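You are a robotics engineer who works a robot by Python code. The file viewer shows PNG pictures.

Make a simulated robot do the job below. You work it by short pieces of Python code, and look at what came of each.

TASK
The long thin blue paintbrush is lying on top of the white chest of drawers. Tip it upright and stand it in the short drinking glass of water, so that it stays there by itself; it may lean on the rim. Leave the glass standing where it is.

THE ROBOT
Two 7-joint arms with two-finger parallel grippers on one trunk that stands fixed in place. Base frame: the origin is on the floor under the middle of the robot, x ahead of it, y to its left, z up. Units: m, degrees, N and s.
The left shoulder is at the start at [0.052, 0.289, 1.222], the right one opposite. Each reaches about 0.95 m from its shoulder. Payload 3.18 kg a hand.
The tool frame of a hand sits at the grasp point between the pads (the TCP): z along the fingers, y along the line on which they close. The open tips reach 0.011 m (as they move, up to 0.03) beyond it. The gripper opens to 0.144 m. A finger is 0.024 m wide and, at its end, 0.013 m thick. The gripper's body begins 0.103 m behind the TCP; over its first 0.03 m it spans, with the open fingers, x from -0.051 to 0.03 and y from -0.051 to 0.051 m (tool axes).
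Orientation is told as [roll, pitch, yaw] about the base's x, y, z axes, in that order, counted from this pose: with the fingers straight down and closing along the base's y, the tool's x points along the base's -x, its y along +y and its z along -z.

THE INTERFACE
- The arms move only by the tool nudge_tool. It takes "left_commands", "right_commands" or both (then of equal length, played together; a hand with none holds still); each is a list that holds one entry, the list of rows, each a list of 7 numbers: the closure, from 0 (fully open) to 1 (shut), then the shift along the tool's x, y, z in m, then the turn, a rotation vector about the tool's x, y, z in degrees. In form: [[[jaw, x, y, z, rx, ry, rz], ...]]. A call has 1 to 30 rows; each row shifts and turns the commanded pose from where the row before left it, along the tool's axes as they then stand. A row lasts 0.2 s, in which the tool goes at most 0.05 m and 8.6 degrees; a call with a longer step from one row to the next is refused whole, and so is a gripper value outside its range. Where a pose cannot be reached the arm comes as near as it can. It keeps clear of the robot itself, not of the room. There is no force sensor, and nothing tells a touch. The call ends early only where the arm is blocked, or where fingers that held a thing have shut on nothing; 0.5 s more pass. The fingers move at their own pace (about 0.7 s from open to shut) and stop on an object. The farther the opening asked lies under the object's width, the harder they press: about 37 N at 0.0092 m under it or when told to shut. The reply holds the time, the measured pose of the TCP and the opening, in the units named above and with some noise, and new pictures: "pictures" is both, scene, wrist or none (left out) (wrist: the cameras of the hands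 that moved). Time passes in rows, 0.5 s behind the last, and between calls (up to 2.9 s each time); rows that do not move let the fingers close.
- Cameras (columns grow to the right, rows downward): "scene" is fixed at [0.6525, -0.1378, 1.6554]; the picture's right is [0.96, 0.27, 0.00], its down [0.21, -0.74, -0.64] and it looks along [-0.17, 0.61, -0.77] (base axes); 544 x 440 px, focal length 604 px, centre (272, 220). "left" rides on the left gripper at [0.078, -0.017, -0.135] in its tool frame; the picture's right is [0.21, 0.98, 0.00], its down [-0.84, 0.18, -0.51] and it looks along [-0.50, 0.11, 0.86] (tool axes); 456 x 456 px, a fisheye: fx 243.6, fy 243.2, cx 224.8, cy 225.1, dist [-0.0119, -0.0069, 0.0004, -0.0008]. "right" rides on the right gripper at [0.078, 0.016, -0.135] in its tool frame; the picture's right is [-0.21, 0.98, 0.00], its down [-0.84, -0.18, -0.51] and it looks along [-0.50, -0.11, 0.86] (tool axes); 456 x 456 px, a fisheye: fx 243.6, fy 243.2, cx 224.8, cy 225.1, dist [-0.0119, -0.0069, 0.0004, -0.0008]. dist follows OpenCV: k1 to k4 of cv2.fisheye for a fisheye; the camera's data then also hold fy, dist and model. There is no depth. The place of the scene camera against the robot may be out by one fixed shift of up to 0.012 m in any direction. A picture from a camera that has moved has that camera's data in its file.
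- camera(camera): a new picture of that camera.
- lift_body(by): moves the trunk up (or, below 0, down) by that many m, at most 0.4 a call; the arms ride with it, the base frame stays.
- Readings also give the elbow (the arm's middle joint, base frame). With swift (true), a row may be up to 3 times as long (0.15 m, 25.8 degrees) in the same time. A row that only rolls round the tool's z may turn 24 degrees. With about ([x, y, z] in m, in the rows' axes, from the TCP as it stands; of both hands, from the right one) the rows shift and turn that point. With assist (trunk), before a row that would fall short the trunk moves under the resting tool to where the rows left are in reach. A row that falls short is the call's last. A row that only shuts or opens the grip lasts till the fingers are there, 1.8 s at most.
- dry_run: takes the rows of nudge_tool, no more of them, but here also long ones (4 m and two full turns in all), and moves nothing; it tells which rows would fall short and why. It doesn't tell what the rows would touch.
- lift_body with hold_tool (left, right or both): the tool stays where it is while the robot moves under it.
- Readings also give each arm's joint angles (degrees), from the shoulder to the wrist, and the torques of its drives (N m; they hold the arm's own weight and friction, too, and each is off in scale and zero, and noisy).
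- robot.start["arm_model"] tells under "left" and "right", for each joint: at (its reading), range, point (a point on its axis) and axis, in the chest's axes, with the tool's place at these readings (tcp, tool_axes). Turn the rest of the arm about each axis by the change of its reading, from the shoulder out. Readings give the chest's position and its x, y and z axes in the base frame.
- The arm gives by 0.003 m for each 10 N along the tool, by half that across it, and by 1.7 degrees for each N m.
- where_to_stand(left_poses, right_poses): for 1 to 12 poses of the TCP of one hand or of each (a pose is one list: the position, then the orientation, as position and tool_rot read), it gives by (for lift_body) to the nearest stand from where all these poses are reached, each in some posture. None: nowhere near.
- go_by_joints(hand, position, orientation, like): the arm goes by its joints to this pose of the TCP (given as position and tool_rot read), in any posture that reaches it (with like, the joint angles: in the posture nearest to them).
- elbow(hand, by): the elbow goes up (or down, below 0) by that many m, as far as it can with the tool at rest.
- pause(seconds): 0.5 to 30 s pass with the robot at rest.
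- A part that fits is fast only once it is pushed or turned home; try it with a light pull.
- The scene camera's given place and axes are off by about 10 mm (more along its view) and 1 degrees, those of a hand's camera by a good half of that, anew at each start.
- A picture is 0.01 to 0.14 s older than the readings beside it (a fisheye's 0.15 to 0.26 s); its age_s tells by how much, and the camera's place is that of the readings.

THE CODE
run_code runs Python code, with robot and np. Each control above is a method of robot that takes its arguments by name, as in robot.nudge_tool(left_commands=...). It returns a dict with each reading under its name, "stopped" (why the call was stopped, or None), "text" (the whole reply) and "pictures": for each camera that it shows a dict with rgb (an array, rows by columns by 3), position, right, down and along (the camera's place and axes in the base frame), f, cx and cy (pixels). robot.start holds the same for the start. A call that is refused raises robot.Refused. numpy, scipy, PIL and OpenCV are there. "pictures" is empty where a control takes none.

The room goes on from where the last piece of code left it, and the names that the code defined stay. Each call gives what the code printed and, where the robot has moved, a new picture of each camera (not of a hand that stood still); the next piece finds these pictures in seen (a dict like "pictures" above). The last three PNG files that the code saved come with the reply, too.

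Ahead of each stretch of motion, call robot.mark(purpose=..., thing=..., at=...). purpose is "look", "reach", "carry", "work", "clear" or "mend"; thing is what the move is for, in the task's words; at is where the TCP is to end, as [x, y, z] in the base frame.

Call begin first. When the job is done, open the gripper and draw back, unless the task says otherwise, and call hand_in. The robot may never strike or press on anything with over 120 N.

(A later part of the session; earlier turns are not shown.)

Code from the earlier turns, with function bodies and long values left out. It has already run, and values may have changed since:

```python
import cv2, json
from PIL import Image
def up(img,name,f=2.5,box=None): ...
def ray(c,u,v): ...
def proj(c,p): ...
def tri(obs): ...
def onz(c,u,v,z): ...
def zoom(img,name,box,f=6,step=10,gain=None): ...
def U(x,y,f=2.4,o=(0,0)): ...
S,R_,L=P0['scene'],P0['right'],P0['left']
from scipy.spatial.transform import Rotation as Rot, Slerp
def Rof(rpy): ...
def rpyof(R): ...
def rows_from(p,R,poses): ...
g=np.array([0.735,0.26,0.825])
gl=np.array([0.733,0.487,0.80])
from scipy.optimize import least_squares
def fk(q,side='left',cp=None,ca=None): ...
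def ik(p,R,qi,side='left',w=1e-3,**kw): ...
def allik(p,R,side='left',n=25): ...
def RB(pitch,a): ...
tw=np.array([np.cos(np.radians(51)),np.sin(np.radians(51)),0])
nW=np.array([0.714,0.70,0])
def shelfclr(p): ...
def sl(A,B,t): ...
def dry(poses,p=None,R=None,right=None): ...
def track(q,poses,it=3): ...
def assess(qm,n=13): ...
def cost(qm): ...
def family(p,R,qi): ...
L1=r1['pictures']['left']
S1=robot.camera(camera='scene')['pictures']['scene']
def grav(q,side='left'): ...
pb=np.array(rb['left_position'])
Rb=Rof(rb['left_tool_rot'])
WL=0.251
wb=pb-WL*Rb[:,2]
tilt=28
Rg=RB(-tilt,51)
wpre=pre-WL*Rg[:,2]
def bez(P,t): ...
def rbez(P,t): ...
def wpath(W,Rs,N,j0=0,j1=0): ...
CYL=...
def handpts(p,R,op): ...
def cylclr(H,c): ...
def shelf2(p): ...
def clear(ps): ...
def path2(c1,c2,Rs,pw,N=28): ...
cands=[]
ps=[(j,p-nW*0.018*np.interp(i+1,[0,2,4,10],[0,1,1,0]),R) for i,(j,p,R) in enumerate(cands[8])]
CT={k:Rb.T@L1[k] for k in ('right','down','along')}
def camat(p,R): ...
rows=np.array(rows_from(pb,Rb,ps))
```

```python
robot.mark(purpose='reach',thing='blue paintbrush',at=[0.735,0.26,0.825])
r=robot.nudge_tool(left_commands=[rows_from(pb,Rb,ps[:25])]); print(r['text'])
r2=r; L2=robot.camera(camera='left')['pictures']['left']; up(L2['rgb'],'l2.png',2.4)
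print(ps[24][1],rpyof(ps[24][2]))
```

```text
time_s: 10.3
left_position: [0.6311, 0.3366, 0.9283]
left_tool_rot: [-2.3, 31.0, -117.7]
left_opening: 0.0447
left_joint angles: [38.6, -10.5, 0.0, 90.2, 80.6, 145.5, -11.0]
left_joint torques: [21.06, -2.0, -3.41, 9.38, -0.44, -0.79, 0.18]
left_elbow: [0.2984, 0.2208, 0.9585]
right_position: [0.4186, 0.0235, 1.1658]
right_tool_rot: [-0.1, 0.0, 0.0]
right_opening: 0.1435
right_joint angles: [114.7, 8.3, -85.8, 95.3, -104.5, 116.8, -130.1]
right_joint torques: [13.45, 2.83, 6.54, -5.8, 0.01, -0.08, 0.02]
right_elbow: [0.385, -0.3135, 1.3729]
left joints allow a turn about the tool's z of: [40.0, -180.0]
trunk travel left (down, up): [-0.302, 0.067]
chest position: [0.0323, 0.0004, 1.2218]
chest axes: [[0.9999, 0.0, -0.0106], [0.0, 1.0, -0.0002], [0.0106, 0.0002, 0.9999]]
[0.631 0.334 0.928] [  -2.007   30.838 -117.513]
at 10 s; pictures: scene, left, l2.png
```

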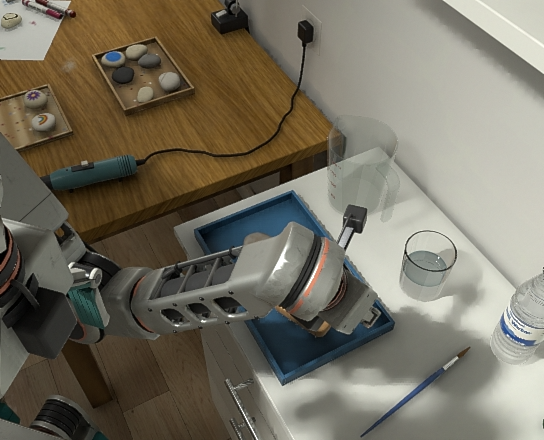

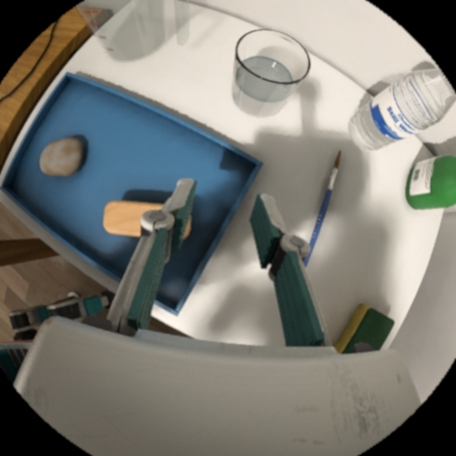

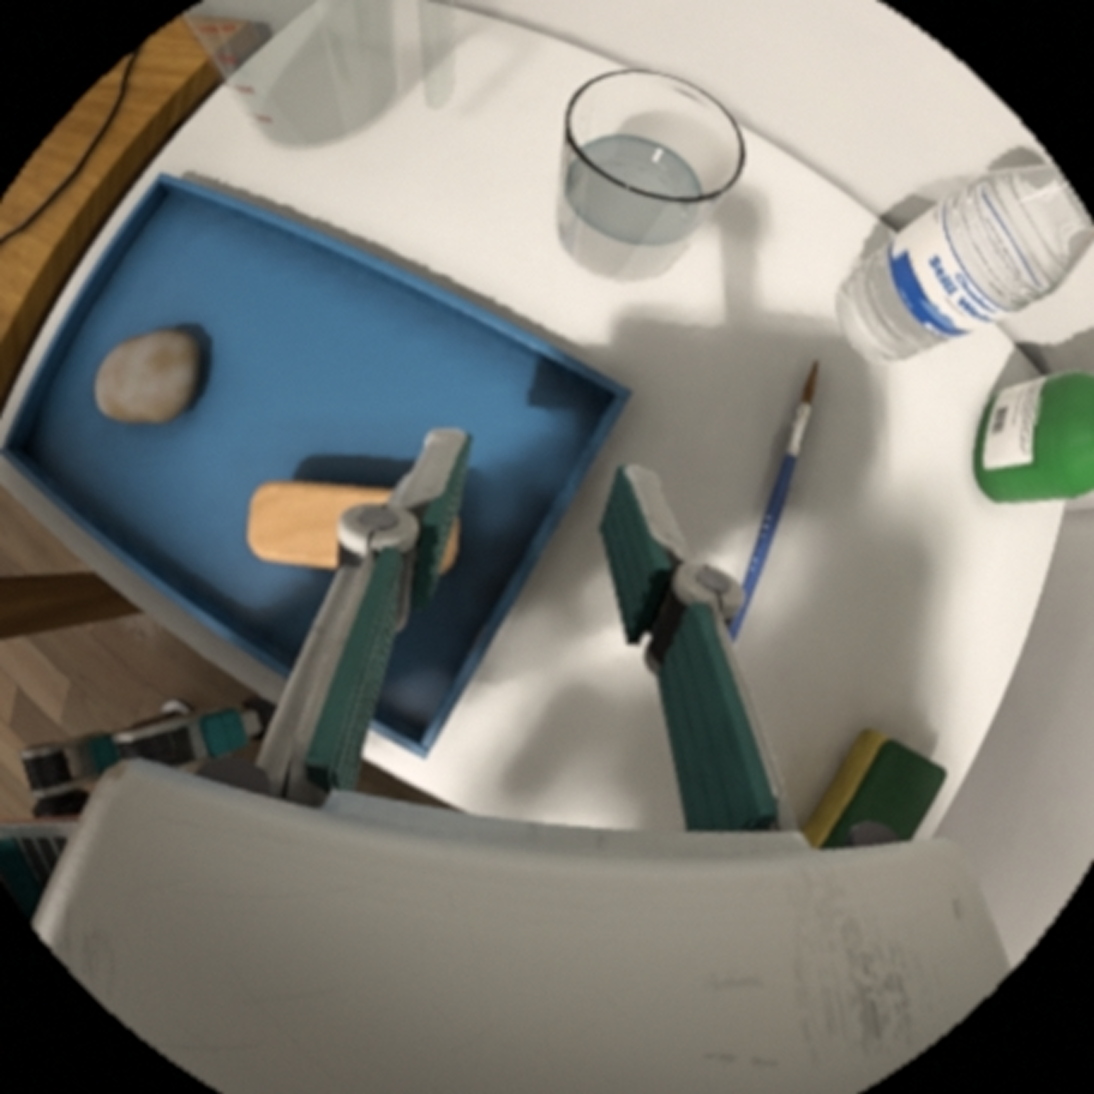

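```python
def avgpic(cam,n=4):
    ps_=[robot.camera(camera=cam)['pictures'][cam] for i in range(n)]
    c=dict(ps_[-1]); c['rgb']=np.mean([p['rgb'] for p in ps_],0).round().astype(np.uint8)
    for k in ('position','right','down','along'): c[k]=np.mean([p[k] for p in ps_],0)
    return c
L2=avgpic('left'); print(L2['position'],seen['left']['position'])
MC=np.array([CT['right'],CT['down'],CT['along']]).T
def toolpose(c):
    R=Rot.from_matrix(np.array([c['right'],c['down'],c['along']]).T@MC.T).as_matrix(); return c['position']-R@np.array([0.0785,-0.0165,-0.135]),R
p2,Rr2=toolpose(L2); print(p2,rpyof(Rr2))
zoom(L2['rgb'],'a.png',(215,15,365,205),6)
zoom(L2['rgb'],'b.png',(140,165,320,325),6)
zoom(L2['rgb'],'c.png',(0,55,120,215),6)
tdir=Rg.T@tw
for a in (165,180,200):
  for lean1 in (5,15):
    R1=RB(90-lean1-tilt,a); R2=RB(60-tilt,a)
    p1=gl+[0,0,0.12]-R1@tdir*0.15-R1[:,2]*.025; p2_=gl+[0,0,0.01]-R2@tdir*0.15-R2[:,2]*.025
    pp=ps[25:]+[(0.7,g,Rg)]+[(1,bez([g,g+[0,0,0.2],p1],t),sl(Rg,R1,t**1.3)) for t in np.arange(1,21)/20]+[(1,p1+(p2_-p1)*t,sl(R1,R2,t)) for t in (.25,.5,.75,1)]
    print(a,lean1,dry(pp,ps[24][1],ps[24][2]))
```

```text
[0.619 0.339 1.086] [0.619 0.339 1.086]
[0.63  0.336 0.929] [  -2.263   31.125 -117.797]
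165 5 every row is in reach
165 15 every row is in reach
180 5 every row is in reach
180 15 every row is in reach
200 5 every row is in reach
200 15 every row is in reach
at 10 s; pictures: scene, a.png, b.png, c.png
```

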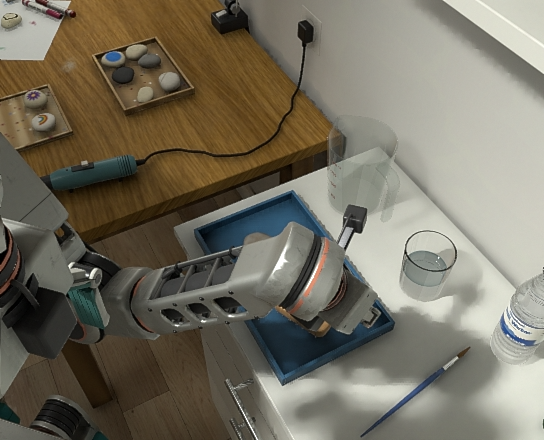

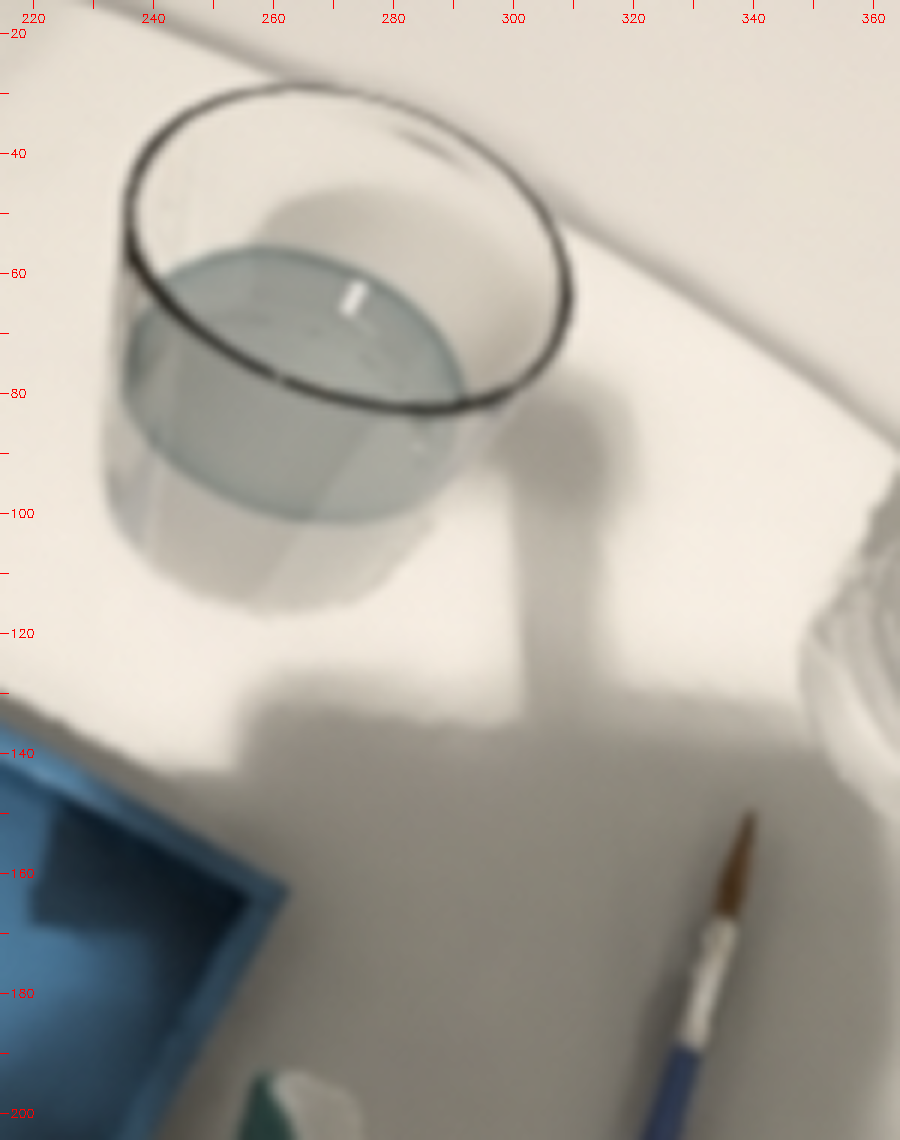

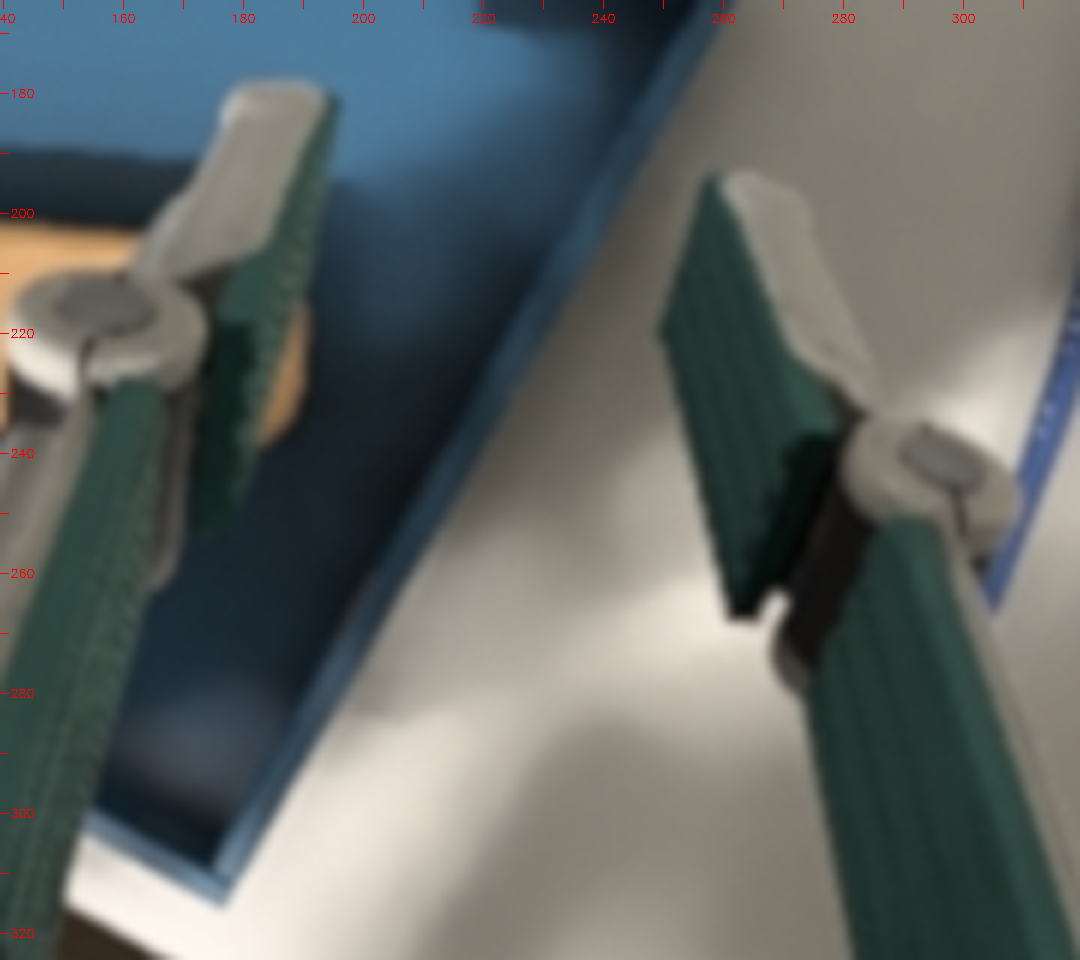

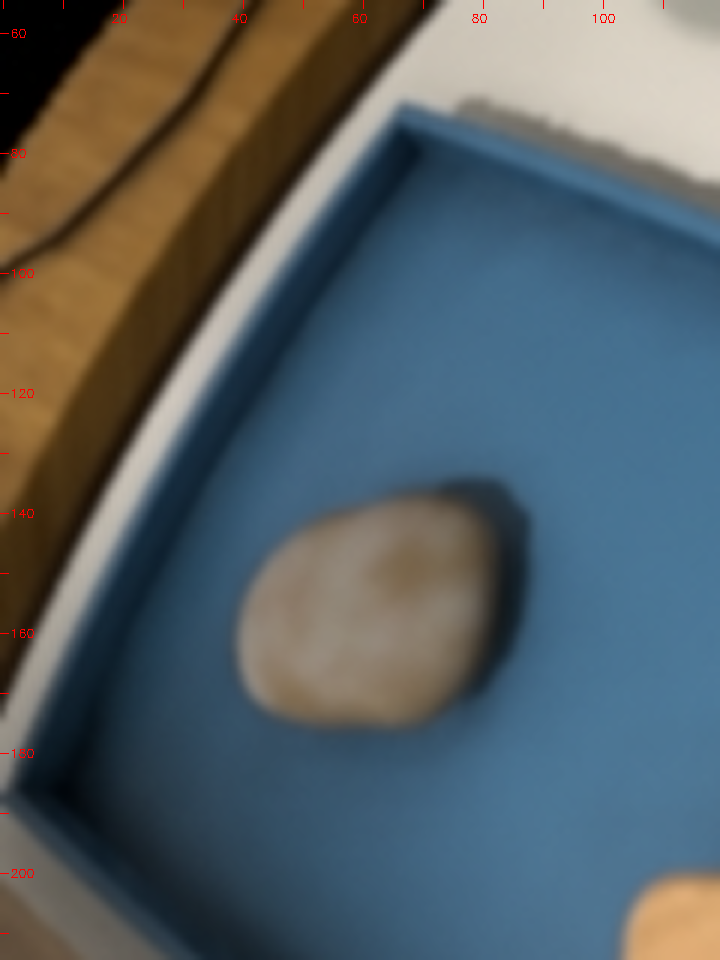

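```python
def Z(x,y,box,f): return U(x,y,f,box[:2])
V={'S':S,'R':R_,'L0':L,'L1':L1,'L2':L2}
OB={
'tFL':{'S':U(467,552),'R':U(981,196),'L0':U(425,252),'L2':(-0.5,187.5)},
'tBL':{'S':U(704,457),'R':U(1071,329),'L0':U(558,443),'L2':Z(402,100,(0,55),6)},
'tFR':{'S':U(681,912),'R':U(804,431),'L0':U(177,465),'L2':Z(224,908,(140,165),6)},
'tBR':{'S':Z(274,567,(340,210),5),'R':Z(588,220,(300,190),7),'L0':Z(442,260,(70,220),8),'L2':Z(290,890,(215,15),6)},
'tip':{'S':Z(654,684,(340,210),5),'L0':Z(460,487,(70,220),8),'L2':Z(752,810,(215,15),6)},
'f1':{'S':Z(591,734,(340,210),5),'L2':Z(724,918,(215,15),6)},
'f2':{'S':Z(520,793,(340,210),5),'L0':Z(335,390,(70,220),8),'L2':Z(688,1046,(215,15),6)},
'butt':{'S':Z(103,1135,(340,210),5),'R':Z(131,268,(300,190),7)},
'cFL':{'S':U(418,547),'R':U(970,155),'L0':U(452,199)},
'box1':{'S':U(*(np.array([148,88])*2.4/1.6)),'L0':U(846,62),'L1':U(533,499)},
'box2':{'S':U(*(np.array([199,177])*2.4/1.6)),'L0':U(922,214),'L1':U(637,597)},
}
def sheet(items,name,h=10,f=9,nc=6):
    tiles=[]
    for nm,c,(u,v) in items:
        x,y=int(round(u)),int(round(v)); im=np.pad(c['rgb'],((30,30),(30,30),(0,0)))[y+30-h:y+31+h,x+30-h:x+31+h]
        im=cv2.resize(im,None,fx=f,fy=f,interpolation=cv2.INTER_CUBIC).copy()
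        cv2.circle(im,(int((u-x+h+.5)*f),int((v-y+h+.5)*f)),2,(255,0,0),-1); cv2.putText(im,nm,(2,12),0,0.45,(255,0,0),1); tiles.append(np.pad(im,((1,1),(1,1),(0,0))))
    while len(tiles)%nc: tiles.append(tiles[0]*0)
    Image.fromarray(np.vstack([np.hstack(tiles[i:i+nc]) for i in range(0,len(tiles),nc)])).save(name)
V['S']=S1
sheet([(k+' '+v,V[v],uv) for k,o in OB.items() for v,uv in o.items()],'a.png')
zoom(S1['rgb'],'b.png',(80,20,260,130),6)
zoom(L1['rgb'],'c.png',(90,160,350,270),5)
```

```text
at 10 s; pictures: a.png, b.png, c.png
```

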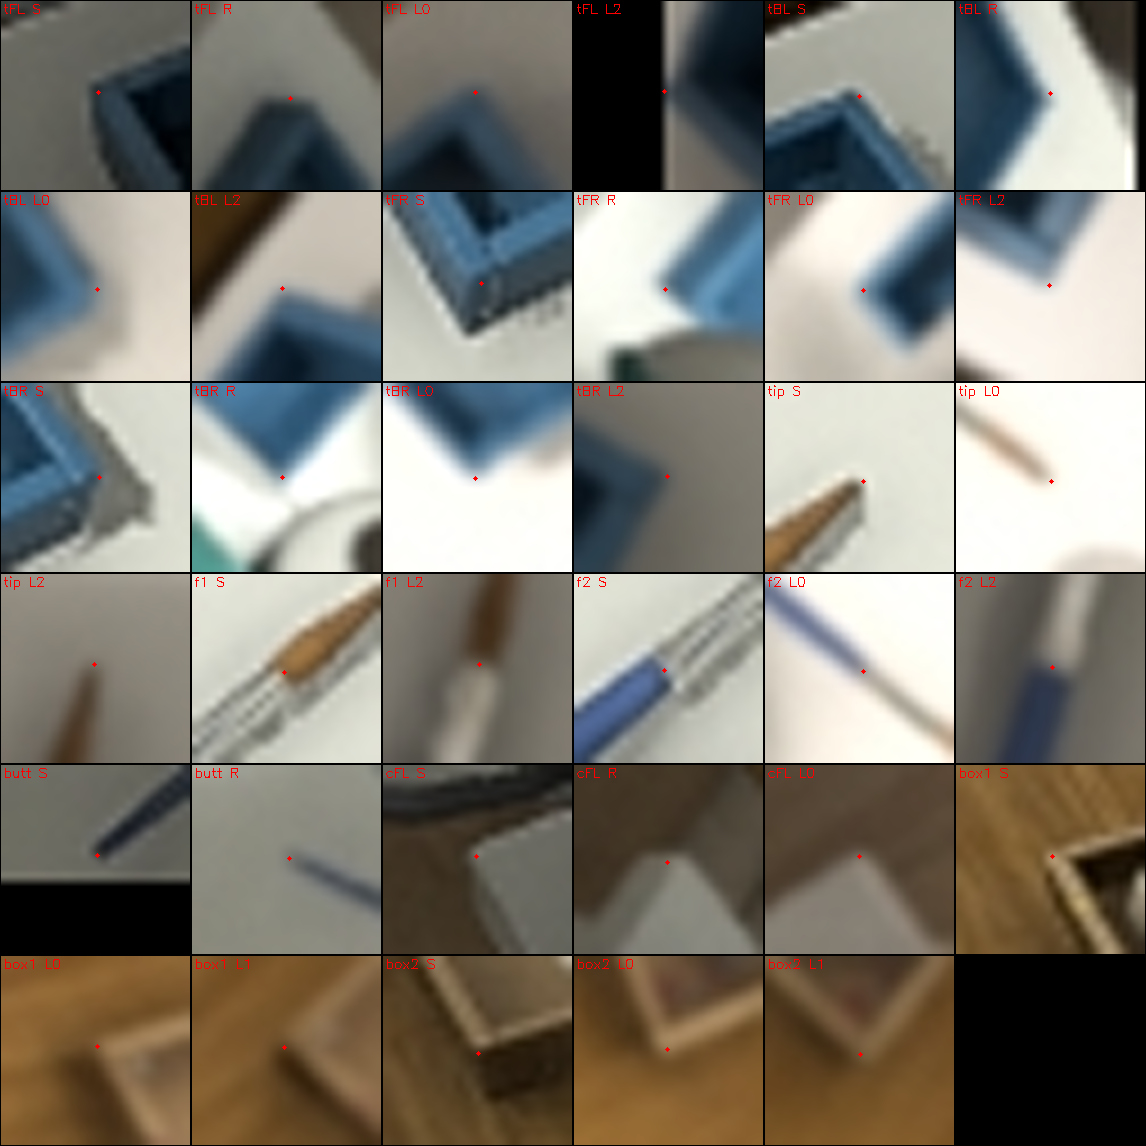

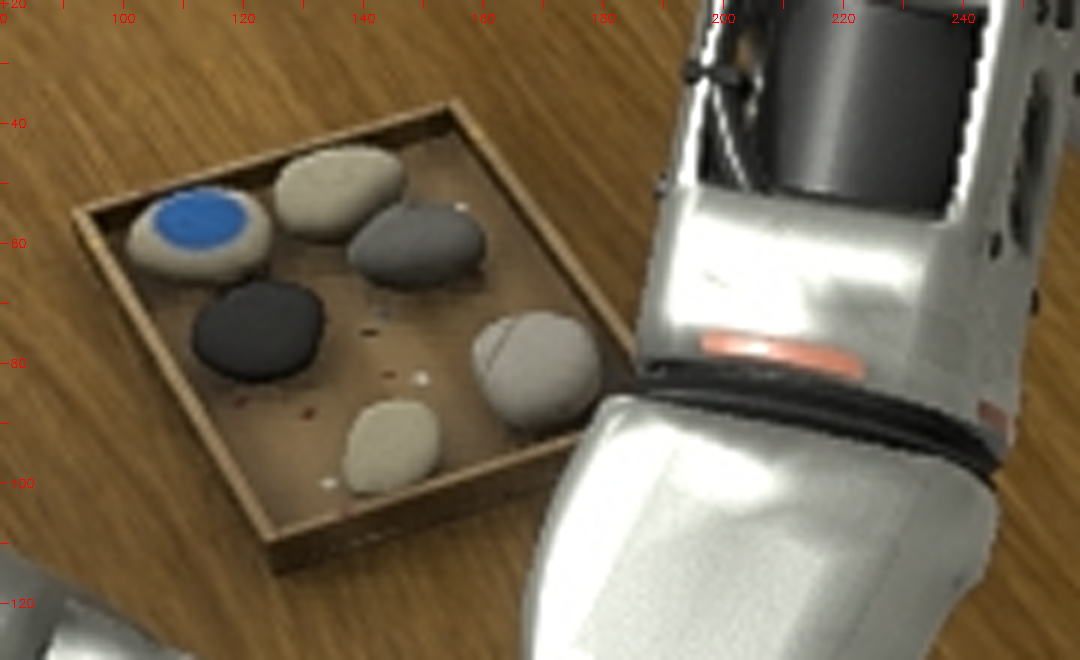

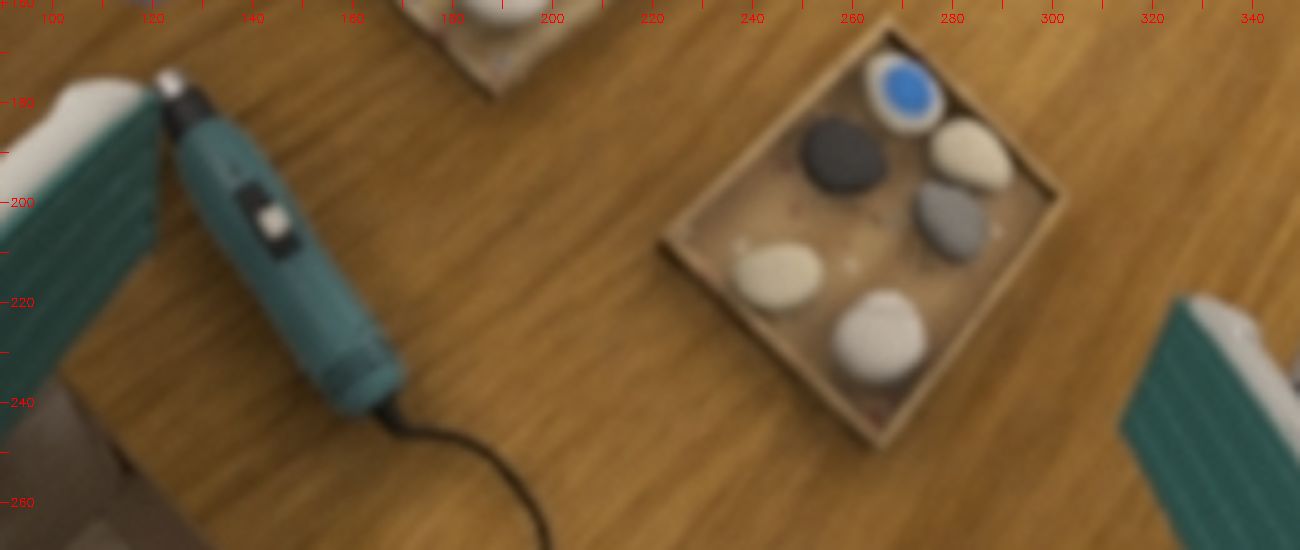

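```python
add=lambda a,b:(a[0]+b[0],a[1]+b[1])
OB['tFL']['R']=add(U(981,196),(2.5,.7)); OB['tFR']['R']=add(U(804,431),(3.5,2.3)); OB['cFL']['R']=add(U(970,155),(2,-.7))
OB['tFL']['S']=add(U(467,552),(-.6,-.4)); OB['tBL']['S']=add(U(704,457),(-.7,-.7)); OB['tBL']['R']=add(U(1071,329),(0,.7)); OB['cFL']['S']=add(U(418,547),(-.6,-.4)); OB['tFR']['S']=add(U(681,912),(-.2,-.4))
zs=lambda x,y:Z(x,y,(80,20),6); z1=lambda x,y:Z(x,y,(90,160),5); z2=lambda x,y:Z(x,y,(140,165),6)
OB['box1']={'S':zs(267,542),'L0':U(846,62),'L1':z1(662,238)}
OB['box2']={'L0':U(922,215),'L1':z1(880,450)}
OB['box3']={'S':zs(70,209),'L1':z1(888,14)}
OB['box4']={'S':zs(455,98),'L1':z1(1069,195)}
OB['spot']={'S':zs(200,220),'L1':z1(906,90)}
OB['speck']={'S':zs(421,378),'L1':z1(851,265)}
FING=[(0,.144,1,-1,z1(160,92)),(0,.144,-1,-1,z1(158,243)),(0,.144,1,1,z1(1180,296)),(0,.144,-1,1,z1(1119,428)),(1,.0447,1,-1,z2(341,97)),(1,.0447,1,1,z2(708,174)),(1,.0447,-1,1,z2(659,330))]
from scipy.ndimage import map_coordinates
def ring(c,pts,w=2.5):
    gI=cv2.cvtColor(c['rgb'],cv2.COLOR_RGB2GRAY).astype(float); pts=np.array(pts); cen=pts.mean(0); out=[]
    for p in pts:
        d=(p-cen)/np.linalg.norm(p-cen); t=np.arange(-w,w,.05); v=map_coordinates(gI,[p[1]+t*d[1],p[0]+t*d[0]],order=3); out.append(p+d*t[v.argmin()])
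    return np.array(out)
RIM={'L2':ring(L2,[Z(x,y,(215,15),6) for x,y in [(129,210),(150,145),(210,101),(300,86),(400,105),(490,155),(548,225),(569,295),(545,365),(480,404),(400,408),(320,393),(230,353),(160,295)]]),
'S':ring(S1,[Z(x,y,(340,210),5) for x,y in [(327,195),(345,142),(390,111),(440,103),(500,116),(555,155),(582,215),(565,268),(520,300),(470,305),(410,290),(355,252)]]),
'L0':ring(L,[Z(x,y,(70,220),8) for x,y in [(561,520),(580,470),(800,505),(818,555),(800,605),(760,632)]],1.5)}
def corr(c,x):
    M=np.array([c['right'],c['down'],c['along']]).T; o=dict(c); o['position']=c['position']+M@x[:3]; M=M@cv2.Rodrigues(np.array(x[3:6]))[0]
    o['right'],o['down'],o['along']=M.T; return o
CTOOL=dict(L1); CTOOL.update(CT); CTOOL['position']=np.array([0.0783,-0.0166,-0.1352])
BR=('tip','f1','f2','butt')
def BA():
    names=list(OB); lv=[v for v in V if v[0]=='L']
    X0=np.array([tri([(V[v],*uv) for v,uv in OB[k].items()])[0] for k in names])
    def unpack(x):
        C={v:corr(V[v],x[0:6] if v[0]=='S' else x[6:12] if v[0]=='R' else x[12:18]+x[28+6*lv.index(v):34+6*lv.index(v)]) for v in V}
        return C,dict(zip(names,x[28+6*len(lv):].reshape(-1,3)))
    def f(x):
        C,X=unpack(x); r=[]
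        for k in names:
            for v,uv in OB[k].items(): r+=list((proj(C[v],X[k])-uv)/0.5)
        ct=corr(CTOOL,x[12:18])
        for i,op,sx,sy,uv in FING: r+=list((proj(ct,[sx*x[22],sy*(op/2+x[23]),x[24+i]])-uv)/0.7)
        for v,P in RIM.items():
            for p in P:
                q=onz(C[v],*p,x[20]); d=q[:2]-x[18:20]; q2=np.r_[x[18:20]+d/np.linalg.norm(d)*x[21],x[20]]; r.append(np.linalg.norm(proj(C[v],q2)-p)*np.sign(np.linalg.norm(d)-x[21])/0.5)
        r+=list(x[0:3]/.012)+list(x[3:6]/.017)+list(x[6:9]/.004)+list(x[9:12]/.009)+list(x[12:15]/.004)+list(x[15:18]/.009)
        r+=[(x[22]-.012)/.001,x[23]/.0007,(x[24]-.011)/.002,(x[25]-.028)/.01,(x[26]-.029)/.01,(x[27]-.029)/.01]
        r+=list(x[28:28+6*len(lv)]/np.tile([.0005]*3+[.0015]*3,len(lv)))
        zt=[X[k][2] for k in ('tFL','tBL','tFR','tBR')]; r+=list((zt-np.mean(zt))/.0007)
        r+=[(X[k][2]-X['cFL'][2]-h)/.0015 for k,h in zip(BR,(.004,.004,.004,.004))]
        return np.array(r)
    x0=np.r_[np.zeros(18),.733,.487,.885,.04,.012,0,.011,.028,.029,.029,np.zeros(6*len(lv)),X0.ravel()]
    res=least_squares(f,x0,loss='soft_l1',x_scale=0.003); x=res.x; sd=np.sqrt(np.diag(np.linalg.inv(res.jac.T@res.jac)))
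    C,X=unpack(x); np.set_printoptions(precision=4)
    print('rms',np.sqrt(np.mean(res.fun**2)),'max',np.abs(res.fun).max(),np.abs(res.fun).argmax()); print(x[:18].reshape(3,6)); print('glass',x[18:22],sd[18:22],'fing',x[22:28],sd[22:28])
    for k,s_ in zip(names,sd[28+6*len(lv):].reshape(-1,3)): print(k,X[k],s_)
    return x,C,X
xb,C,X=BA()
d=X['tip']-X['butt']; print(np.linalg.norm(d),np.degrees(np.arctan2(d[1],d[0])))
```

```text
rms 0.7303754433397169 max 4.277073877249904 27
[[ 0.0085 -0.0005  0.0179  0.0075 -0.0147 -0.0071]
 [ 0.0003  0.0005  0.0003 -0.0024 -0.0047  0.0017]
 [ 0.0001  0.0039  0.0006 -0.0011  0.0031 -0.0083]]
glass [0.7278 0.4872 0.8923 0.0389] [0.0011 0.0012 0.0022 0.0003] fing [0.0116 0.0006 0.0092 0.029  0.029  0.029 ] [0.0003 0.0004 0.0019 0.0022 0.01   0.01  ]
tFL [0.3331 0.4747 0.8232] [0.0011 0.0013 0.0025]
tBL [0.4734 0.613  0.8232] [0.0012 0.0015 0.0026]
tFR [0.5583 0.2483 0.8236] [0.001  0.0013 0.0025]
tBR [0.6981 0.3879 0.823 ] [0.0012 0.0012 0.0026]
tip [0.8166 0.3876 0.8075] [0.0018 0.0014 0.0026]
f1 [0.7998 0.3653 0.8072] [0.0017 0.0013 0.0026]
f2 [0.7812 0.3399 0.8072] [0.0016 0.0012 0.0026]
butt [0.682  0.2038 0.8072] [0.0014 0.0016 0.0028]
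cFL [0.2871 0.4839 0.803 ] [0.0012 0.0014 0.0025]
box1 [0.0453 0.7814 0.7792] [0.0036 0.0035 0.0062]
box2 [0.1646 0.8889 0.7943] [0.0075 0.0169 0.0271]
box3 [-0.1166  0.9398  0.7867] [0.0079 0.0084 0.0099]
box4 [-0.0031  1.0596  0.7826] [0.009  0.0139 0.0135]
spot [-0.0573  0.939   0.7934] [0.0071 0.0083 0.0097]
speck [0.0503 0.8996 0.7678] [0.005  0.0064 0.0085]
0.2278085254725041 53.771639721767585
at 10 s; pictures: none, as the robot has not moved
```

```python
tilt=26
def grasp_pose(X,ztab,clr=0.0008,sg=0.152,zt=0.030):
    d=X['tip']-X['butt']; d[2]=0; d/=np.linalg.norm(d); az=np.degrees(np.arctan2(d[1],d[0])); R=RB(-tilt,az)
    c=X['tip']-d*(sg+0.002); c[2]=ztab+clr
    return c-R@np.array([-0.012,0,zt]),R
pg,Rg=grasp_pose(X,0.803); print(pg,rpyof(Rg))
pc,Rc=ps[24][1],ps[24][2]
tgt=pg+np.array([0,0,0.022])-0.012*Rg[:,2]
ease=lambda t:t*t*(3-2*t)
N=9
pp=[(0.7+0.06*min(1,2*t),bez([pc,tgt+[-0.012,0.005,0.06],tgt],ease(t)),sl(Rc,Rg,ease(t))) for t in np.arange(1,N+1)/N]
print(clear(pp)); d_=dry(pp+[(0.76,pg,Rg)],pc,Rc); print(d_); assert d_.startswith('every')
robot.mark(purpose='reach',thing='blue paintbrush',at=[float(x) for x in pg])
r=robot.nudge_tool(left_commands=[rows_from(pc,Rc,pp)]); print(r['text']); pc,Rc=pp[-1][1:]
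print(pc,rpyof(Rc))
robot.camera(camera='left'); L3=avgpic('left',3); print(toolpose(L3)[0],rpyof(toolpose(L3)[1]))
up(L3['rgb'],'a.png',2.4); zoom(L3['rgb'],'b.png',(170,130,290,290),7); zoom(L3['rgb'],'c.png',(200,0,320,130),7)
```

```text
[0.7242 0.2614 0.836 ] [   0.       26.     -126.2284]
{'jug': 0.217, 'jugh': 0.231, 'glass': 0.12, 'bottle': 0.147, 'green': 0.162, 'shelf': [0.213, 0.212, 0.212, 0.215, 0.22], 'zmin': 0.837}
every row is in reach
time_s: 12.5
left_position: [0.7219, 0.2588, 0.867]
left_tool_rot: [-0.4, 26.0, -126.2]
left_opening: 0.0354
left_joint angles: [48.0, -11.7, -1.8, 62.7, 109.1, 119.9, 14.8]
left_joint torques: [24.74, -3.07, -2.33, 11.11, -0.4, -0.67, 0.17]
left_elbow: [0.337, 0.2164, 1.0033]
right_position: [0.4189, 0.0232, 1.1657]
right_tool_rot: [-0.1, 0.1, 0.0]
right_opening: 0.1435
right_joint angles: [114.7, 8.3, -85.8, 95.3, -104.5, 116.8, -130.1]
right_joint torques: [13.5, 2.91, 6.36, -5.64, 0.03, -0.09, 0.06]
right_elbow: [0.385, -0.3135, 1.3729]
left joints allow a turn about the tool's z of: [210.0, -50.0]
trunk travel left (down, up): [-0.302, 0.067]
chest position: [0.0326, 0.0001, 1.2218]
chest axes: [[0.9999, 0.0, -0.0109], [0.0, 1.0, 0.0], [0.0109, 0.0, 0.9999]]
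[0.7211 0.2572 0.8688] [   0.       26.     -126.2284]
[0.7211 0.2582 0.8682] [  -0.2379   26.0027 -126.2326]
at 13 s; pictures: scene, left, a.png, b.png, c.png
```

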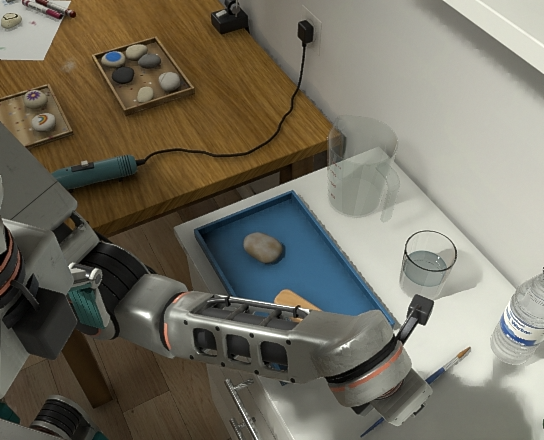

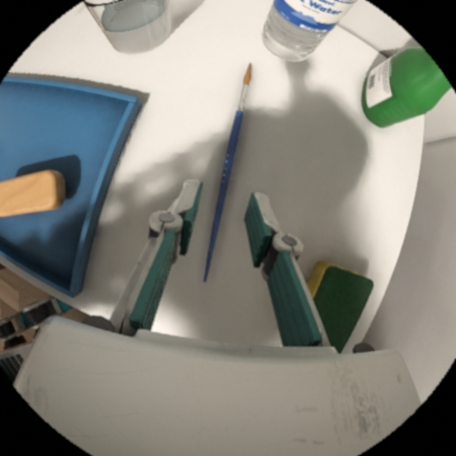

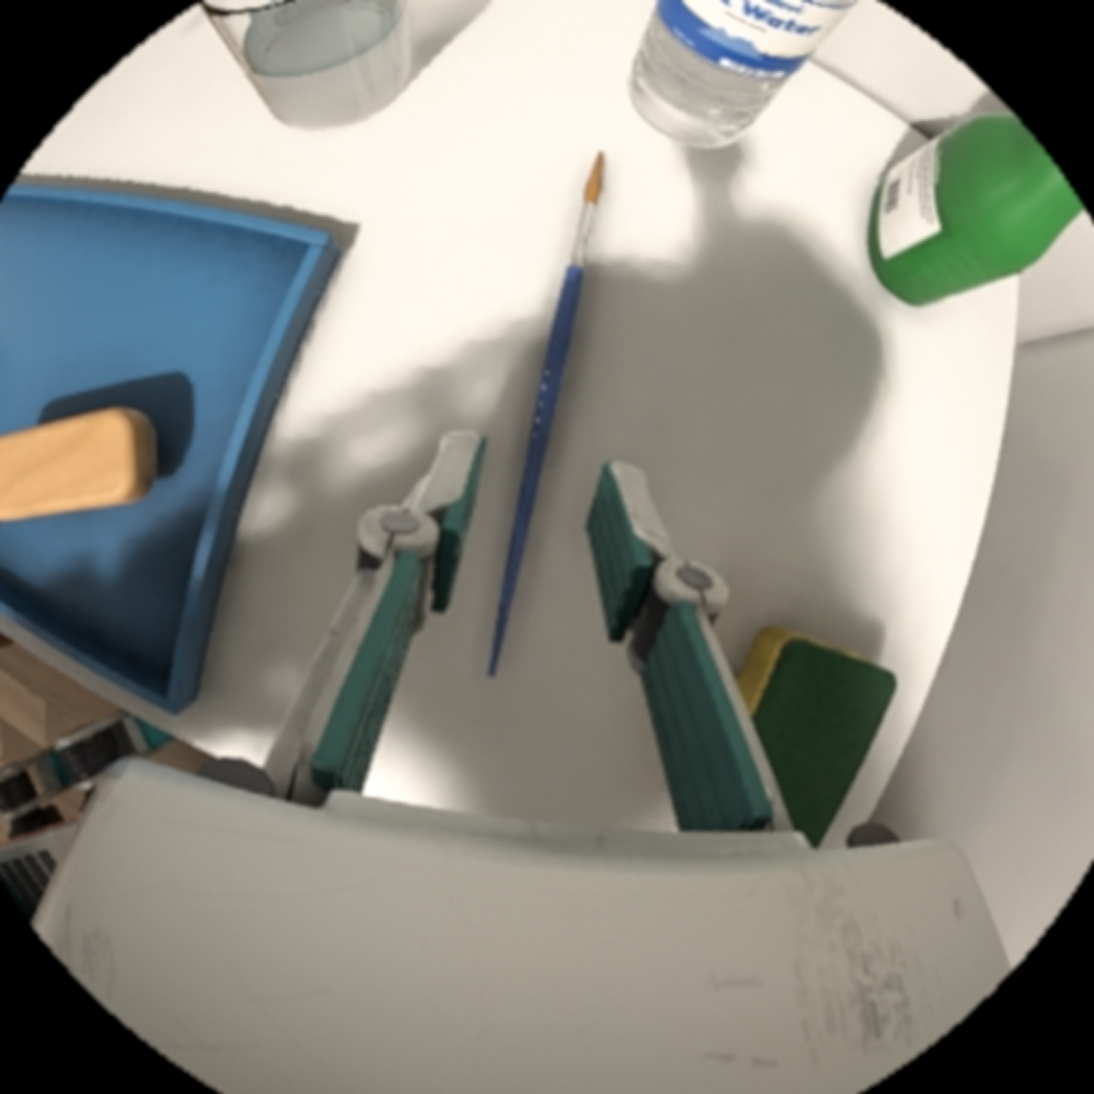

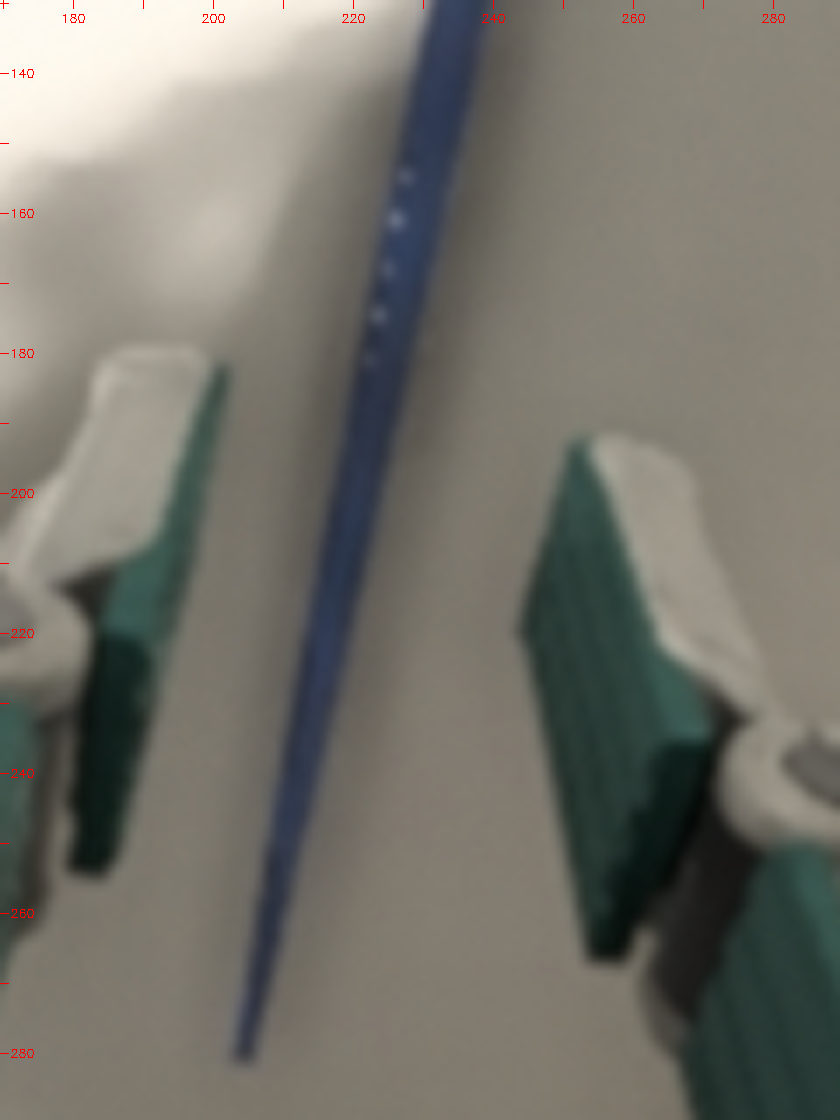

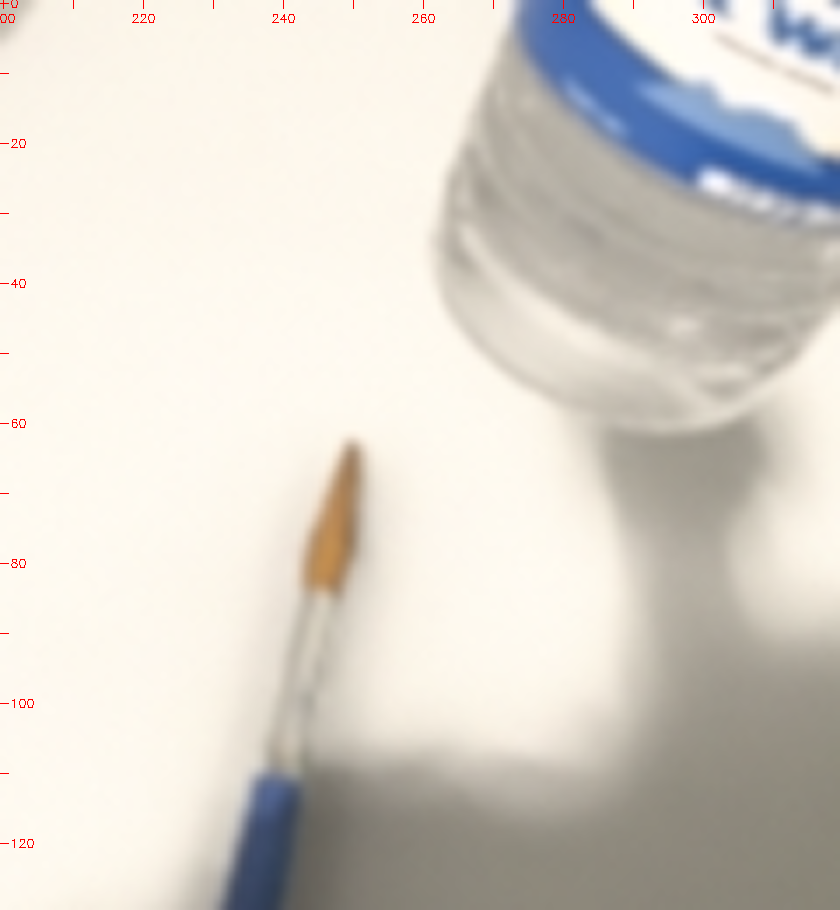

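```python
V['L3']=L3
z3=lambda x,y:Z(x,y,(170,130),7); z4=lambda x,y:Z(x,y,(200,0),7)
OB['tip']['L3']=z4(354,438); OB['f1']['L3']=z4(321,594); OB['f2']['L3']=z4(279,777); OB['butt']['L3']=z3(242,1063)
OB['tBR']['L3']=U(331,235); OB['tFR']['L3']=U(179,714)
FING+=[(2,.0354,1,-1,z3(230,365)),(2,.0354,1,1,z3(573,436)),(2,.0354,-1,1,z3(517,630))]
sheet([(k,L3,o['L3']) for k,o in OB.items() if 'L3' in o]+[(k,L3,proj(corr(L3,xb[12:18]),X[k])) for k,o in OB.items() if 'L3' in o],'a.png')
xb,C,X=BA()
print(grasp_pose(X,X['cFL'][2])[0],rpyof(grasp_pose(X,X['cFL'][2])[1]))
# handle width along the brush
d=X['tip']-X['butt']; Lb=np.linalg.norm(d); d/=Lb; n_=np.cross([0,0,1],d); ch=L3['rgb'][...,0].astype(float)
for sg in np.arange(0.07,0.225,0.015):
    t=np.arange(-.008,.008,.0001); uv=np.array([proj(C['L3'],X['tip']-d*sg+n_*k) for k in t]); v=map_coordinates(ch,[uv[:,1],uv[:,0]],order=1)
    m=v<(np.sort(v)[10]+min(v[0],v[-1]))/2; print(round(sg,3),round(m.sum()*.1,1),round(t[m].mean()*1000,1))
```

```text
rms 0.7720433783203672 max 4.8396335219368325 29
[[ 0.0104  0.0009  0.0186  0.008  -0.0163 -0.0082]
 [ 0.      0.0004  0.0017 -0.0006 -0.0052  0.0015]
 [ 0.0001  0.0039  0.0007 -0.0012  0.0039 -0.0079]]
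glass [0.7282 0.4875 0.8911 0.039 ] [0.0009 0.0011 0.0022 0.0002] fing [0.0117 0.0006 0.0092 0.0288 0.0285 0.029 ] [0.0002 0.0003 0.0018 0.0021 0.002  0.01  ]
tFL [0.3328 0.4749 0.821 ] [0.0011 0.0012 0.0024]
tBL [0.4733 0.6138 0.821 ] [0.0012 0.0015 0.0025]
tFR [0.5589 0.248  0.8212] [0.0009 0.001  0.0024]
tBR [0.6992 0.3881 0.8205] [0.0008 0.001  0.0024]
tip [0.8169 0.3881 0.8063] [0.0013 0.0013 0.0026]
f1 [0.8003 0.3653 0.8054] [0.0012 0.0012 0.0026]
f2 [0.7816 0.3402 0.8058] [0.0011 0.001  0.0026]
butt [0.6831 0.2061 0.8023] [0.0009 0.001  0.0026]
cFL [0.2868 0.4842 0.8008] [0.0012 0.0014 0.0025]
box1 [0.0429 0.7836 0.7755] [0.0036 0.0035 0.0062]
box2 [0.1643 0.889  0.7953] [0.0074 0.0169 0.027 ]
box3 [-0.1212  0.9441  0.7817] [0.0078 0.0084 0.0099]
box4 [-0.0075  1.0655  0.7769] [0.0087 0.0137 0.0135]
spot [-0.0614  0.9431  0.7885] [0.007  0.0083 0.0098]
speck [0.0476 0.9026 0.7638] [0.0049 0.0064 0.0085]
[0.7243 0.2621 0.8339] [   0.       26.     -126.3458]
0.07 6.6 -0.7
0.085 7.6 -0.3
0.1 8.2 0.1
0.115 8.0 0.1
0.13 7.9 0.2
0.145 6.9 0.4
0.16 6.6 0.2
0.175 6.3 0.4
0.19 5.3 0.3
0.205 4.2 0.3
0.22 3.6 0.2
at 13 s; pictures: a.png
```

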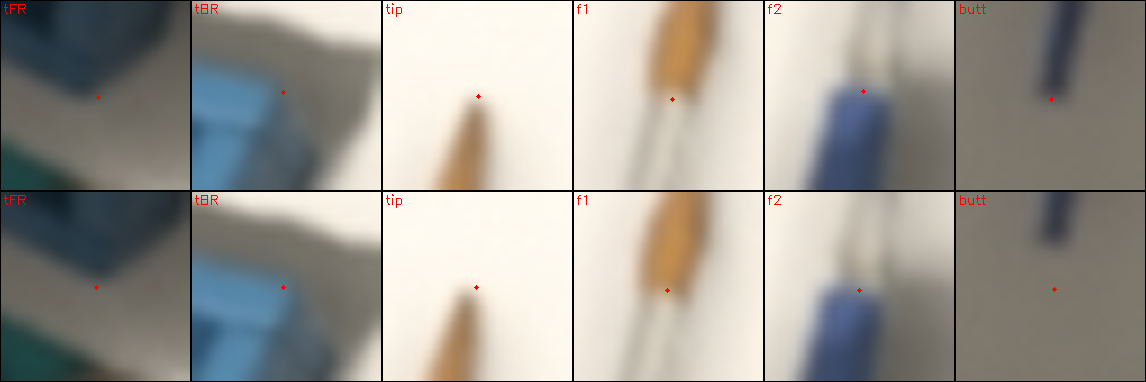

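```python
pg,Rg=grasp_pose(X,0.8005,clr=0.0003,sg=0.143,zt=0.029); print(pg)
N=6
pp=[(0.76+0.08*t,bez([pc,pg+[0,0,0.015],pg],1-(1-t)**2),sl(Rc,Rg,t)) for t in np.arange(1,N+1)/N]
robot.mark(purpose='reach',thing='blue paintbrush',at=[float(x) for x in pg])
r=robot.nudge_tool(left_commands=[rows_from(pc,Rc,pp)]); print(r['text']); pc,Rc=pp[-1][1:]
L4=avgpic('left',2); print(toolpose(L4)[0],rpyof(toolpose(L4)[1]))
zoom(L4['rgb'],'b.png',(170,130,290,290),7)
sheet([(k,L4,proj(corr(L4,xb[12:18]),X[k])) for k,o in OB.items() if 'L3' in o],'a.png')
```

```text
[0.7299 0.2697 0.8321]
time_s: 14.5
left_position: [0.7302, 0.2703, 0.8307]
left_tool_rot: [-0.1, 26.0, -126.2]
left_opening: 0.0221
left_joint angles: [47.4, -10.4, -0.8, 57.7, 114.6, 111.4, 20.7]
left_joint torques: [24.52, -3.27, -2.2, 10.45, -0.35, -0.6, 0.08]
left_elbow: [0.3338, 0.2223, 0.9986]
right_position: [0.4187, 0.0232, 1.1658]
right_tool_rot: [-0.1, 0.0, 0.0]
right_opening: 0.1435
right_joint angles: [114.7, 8.3, -85.8, 95.3, -104.5, 116.8, -130.1]
right_joint torques: [13.99, 2.52, 6.59, -5.63, -0.02, -0.06, 0.04]
right_elbow: [0.385, -0.3135, 1.3729]
left joints allow a turn about the tool's z of: [220.0, -50.0]
trunk travel left (down, up): [-0.302, 0.067]
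chest position: [0.0323, 0.0002, 1.2219]
chest axes: [[0.9999, 0.0, -0.0106], [0.0, 1.0, 0.0], [0.0106, 0.0, 0.9999]]
[0.7285 0.2708 0.8326] [   0.0071   25.8736 -126.4137]
at 15 s; pictures: scene, left, b.png, a.png
```

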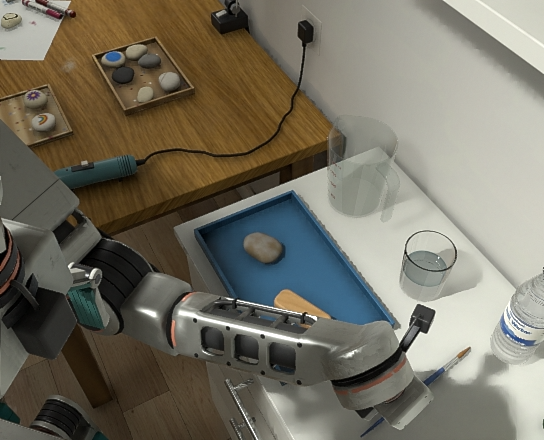

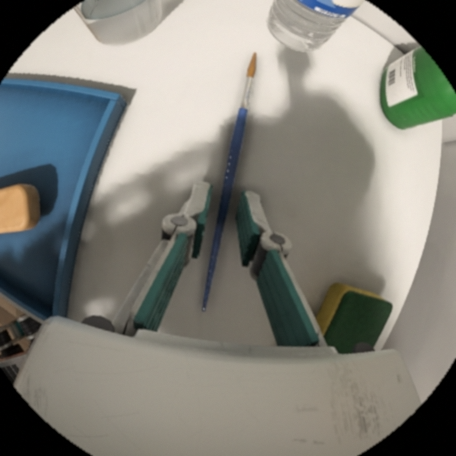

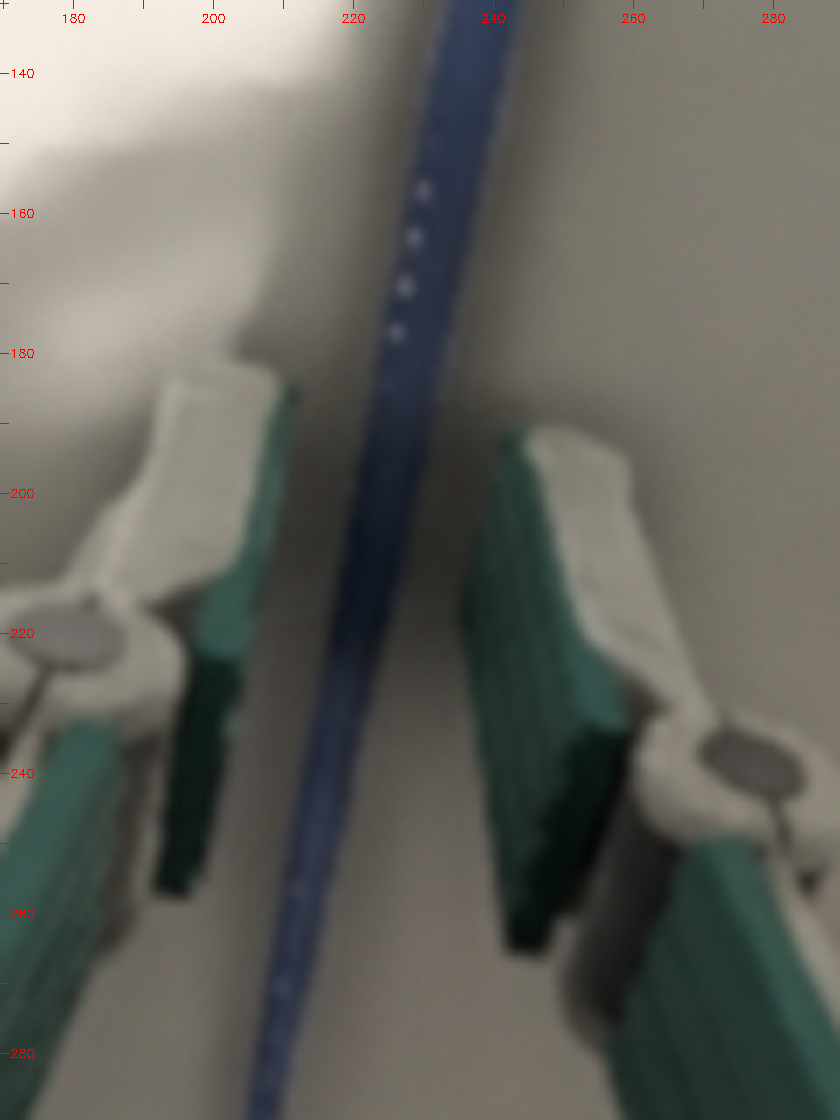

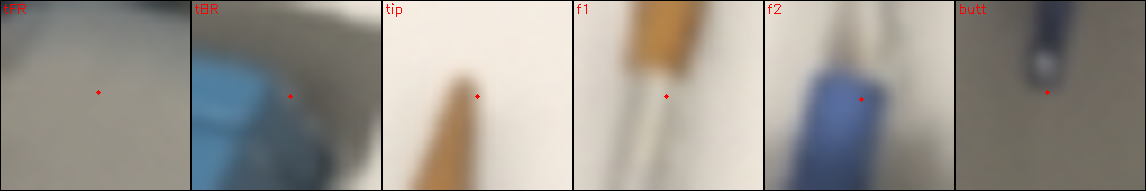

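```python
L4=avgpic('left',5); print(toolpose(L4)[0],rpyof(toolpose(L4)[1]))
pr={k:proj(corr(L4,xb[12:18]),X[k]) for k,o in OB.items() if 'L3' in o}
sheet([(k,L4,uv) for k,uv in pr.items()],'a.png',h=14,f=12,nc=3); print(pr)
zoom(L4['rgb'],'b.png',(0,250,120,350),7)
```

```text
[0.7285 0.2708 0.8326] [   0.0071   25.8736 -126.4137]
{'tFR': array([ 58.3731, 326.6412]), 'tBR': array([121.4471,  96.1541]), 'tip': array([256.0523,  54.0888]), 'f1': array([250.8155,  79.07  ]), 'f2': array([244.1807, 110.4252]), 'butt': array([203.6356, 311.6514])}
at 15 s; pictures: a.png, b.png
```

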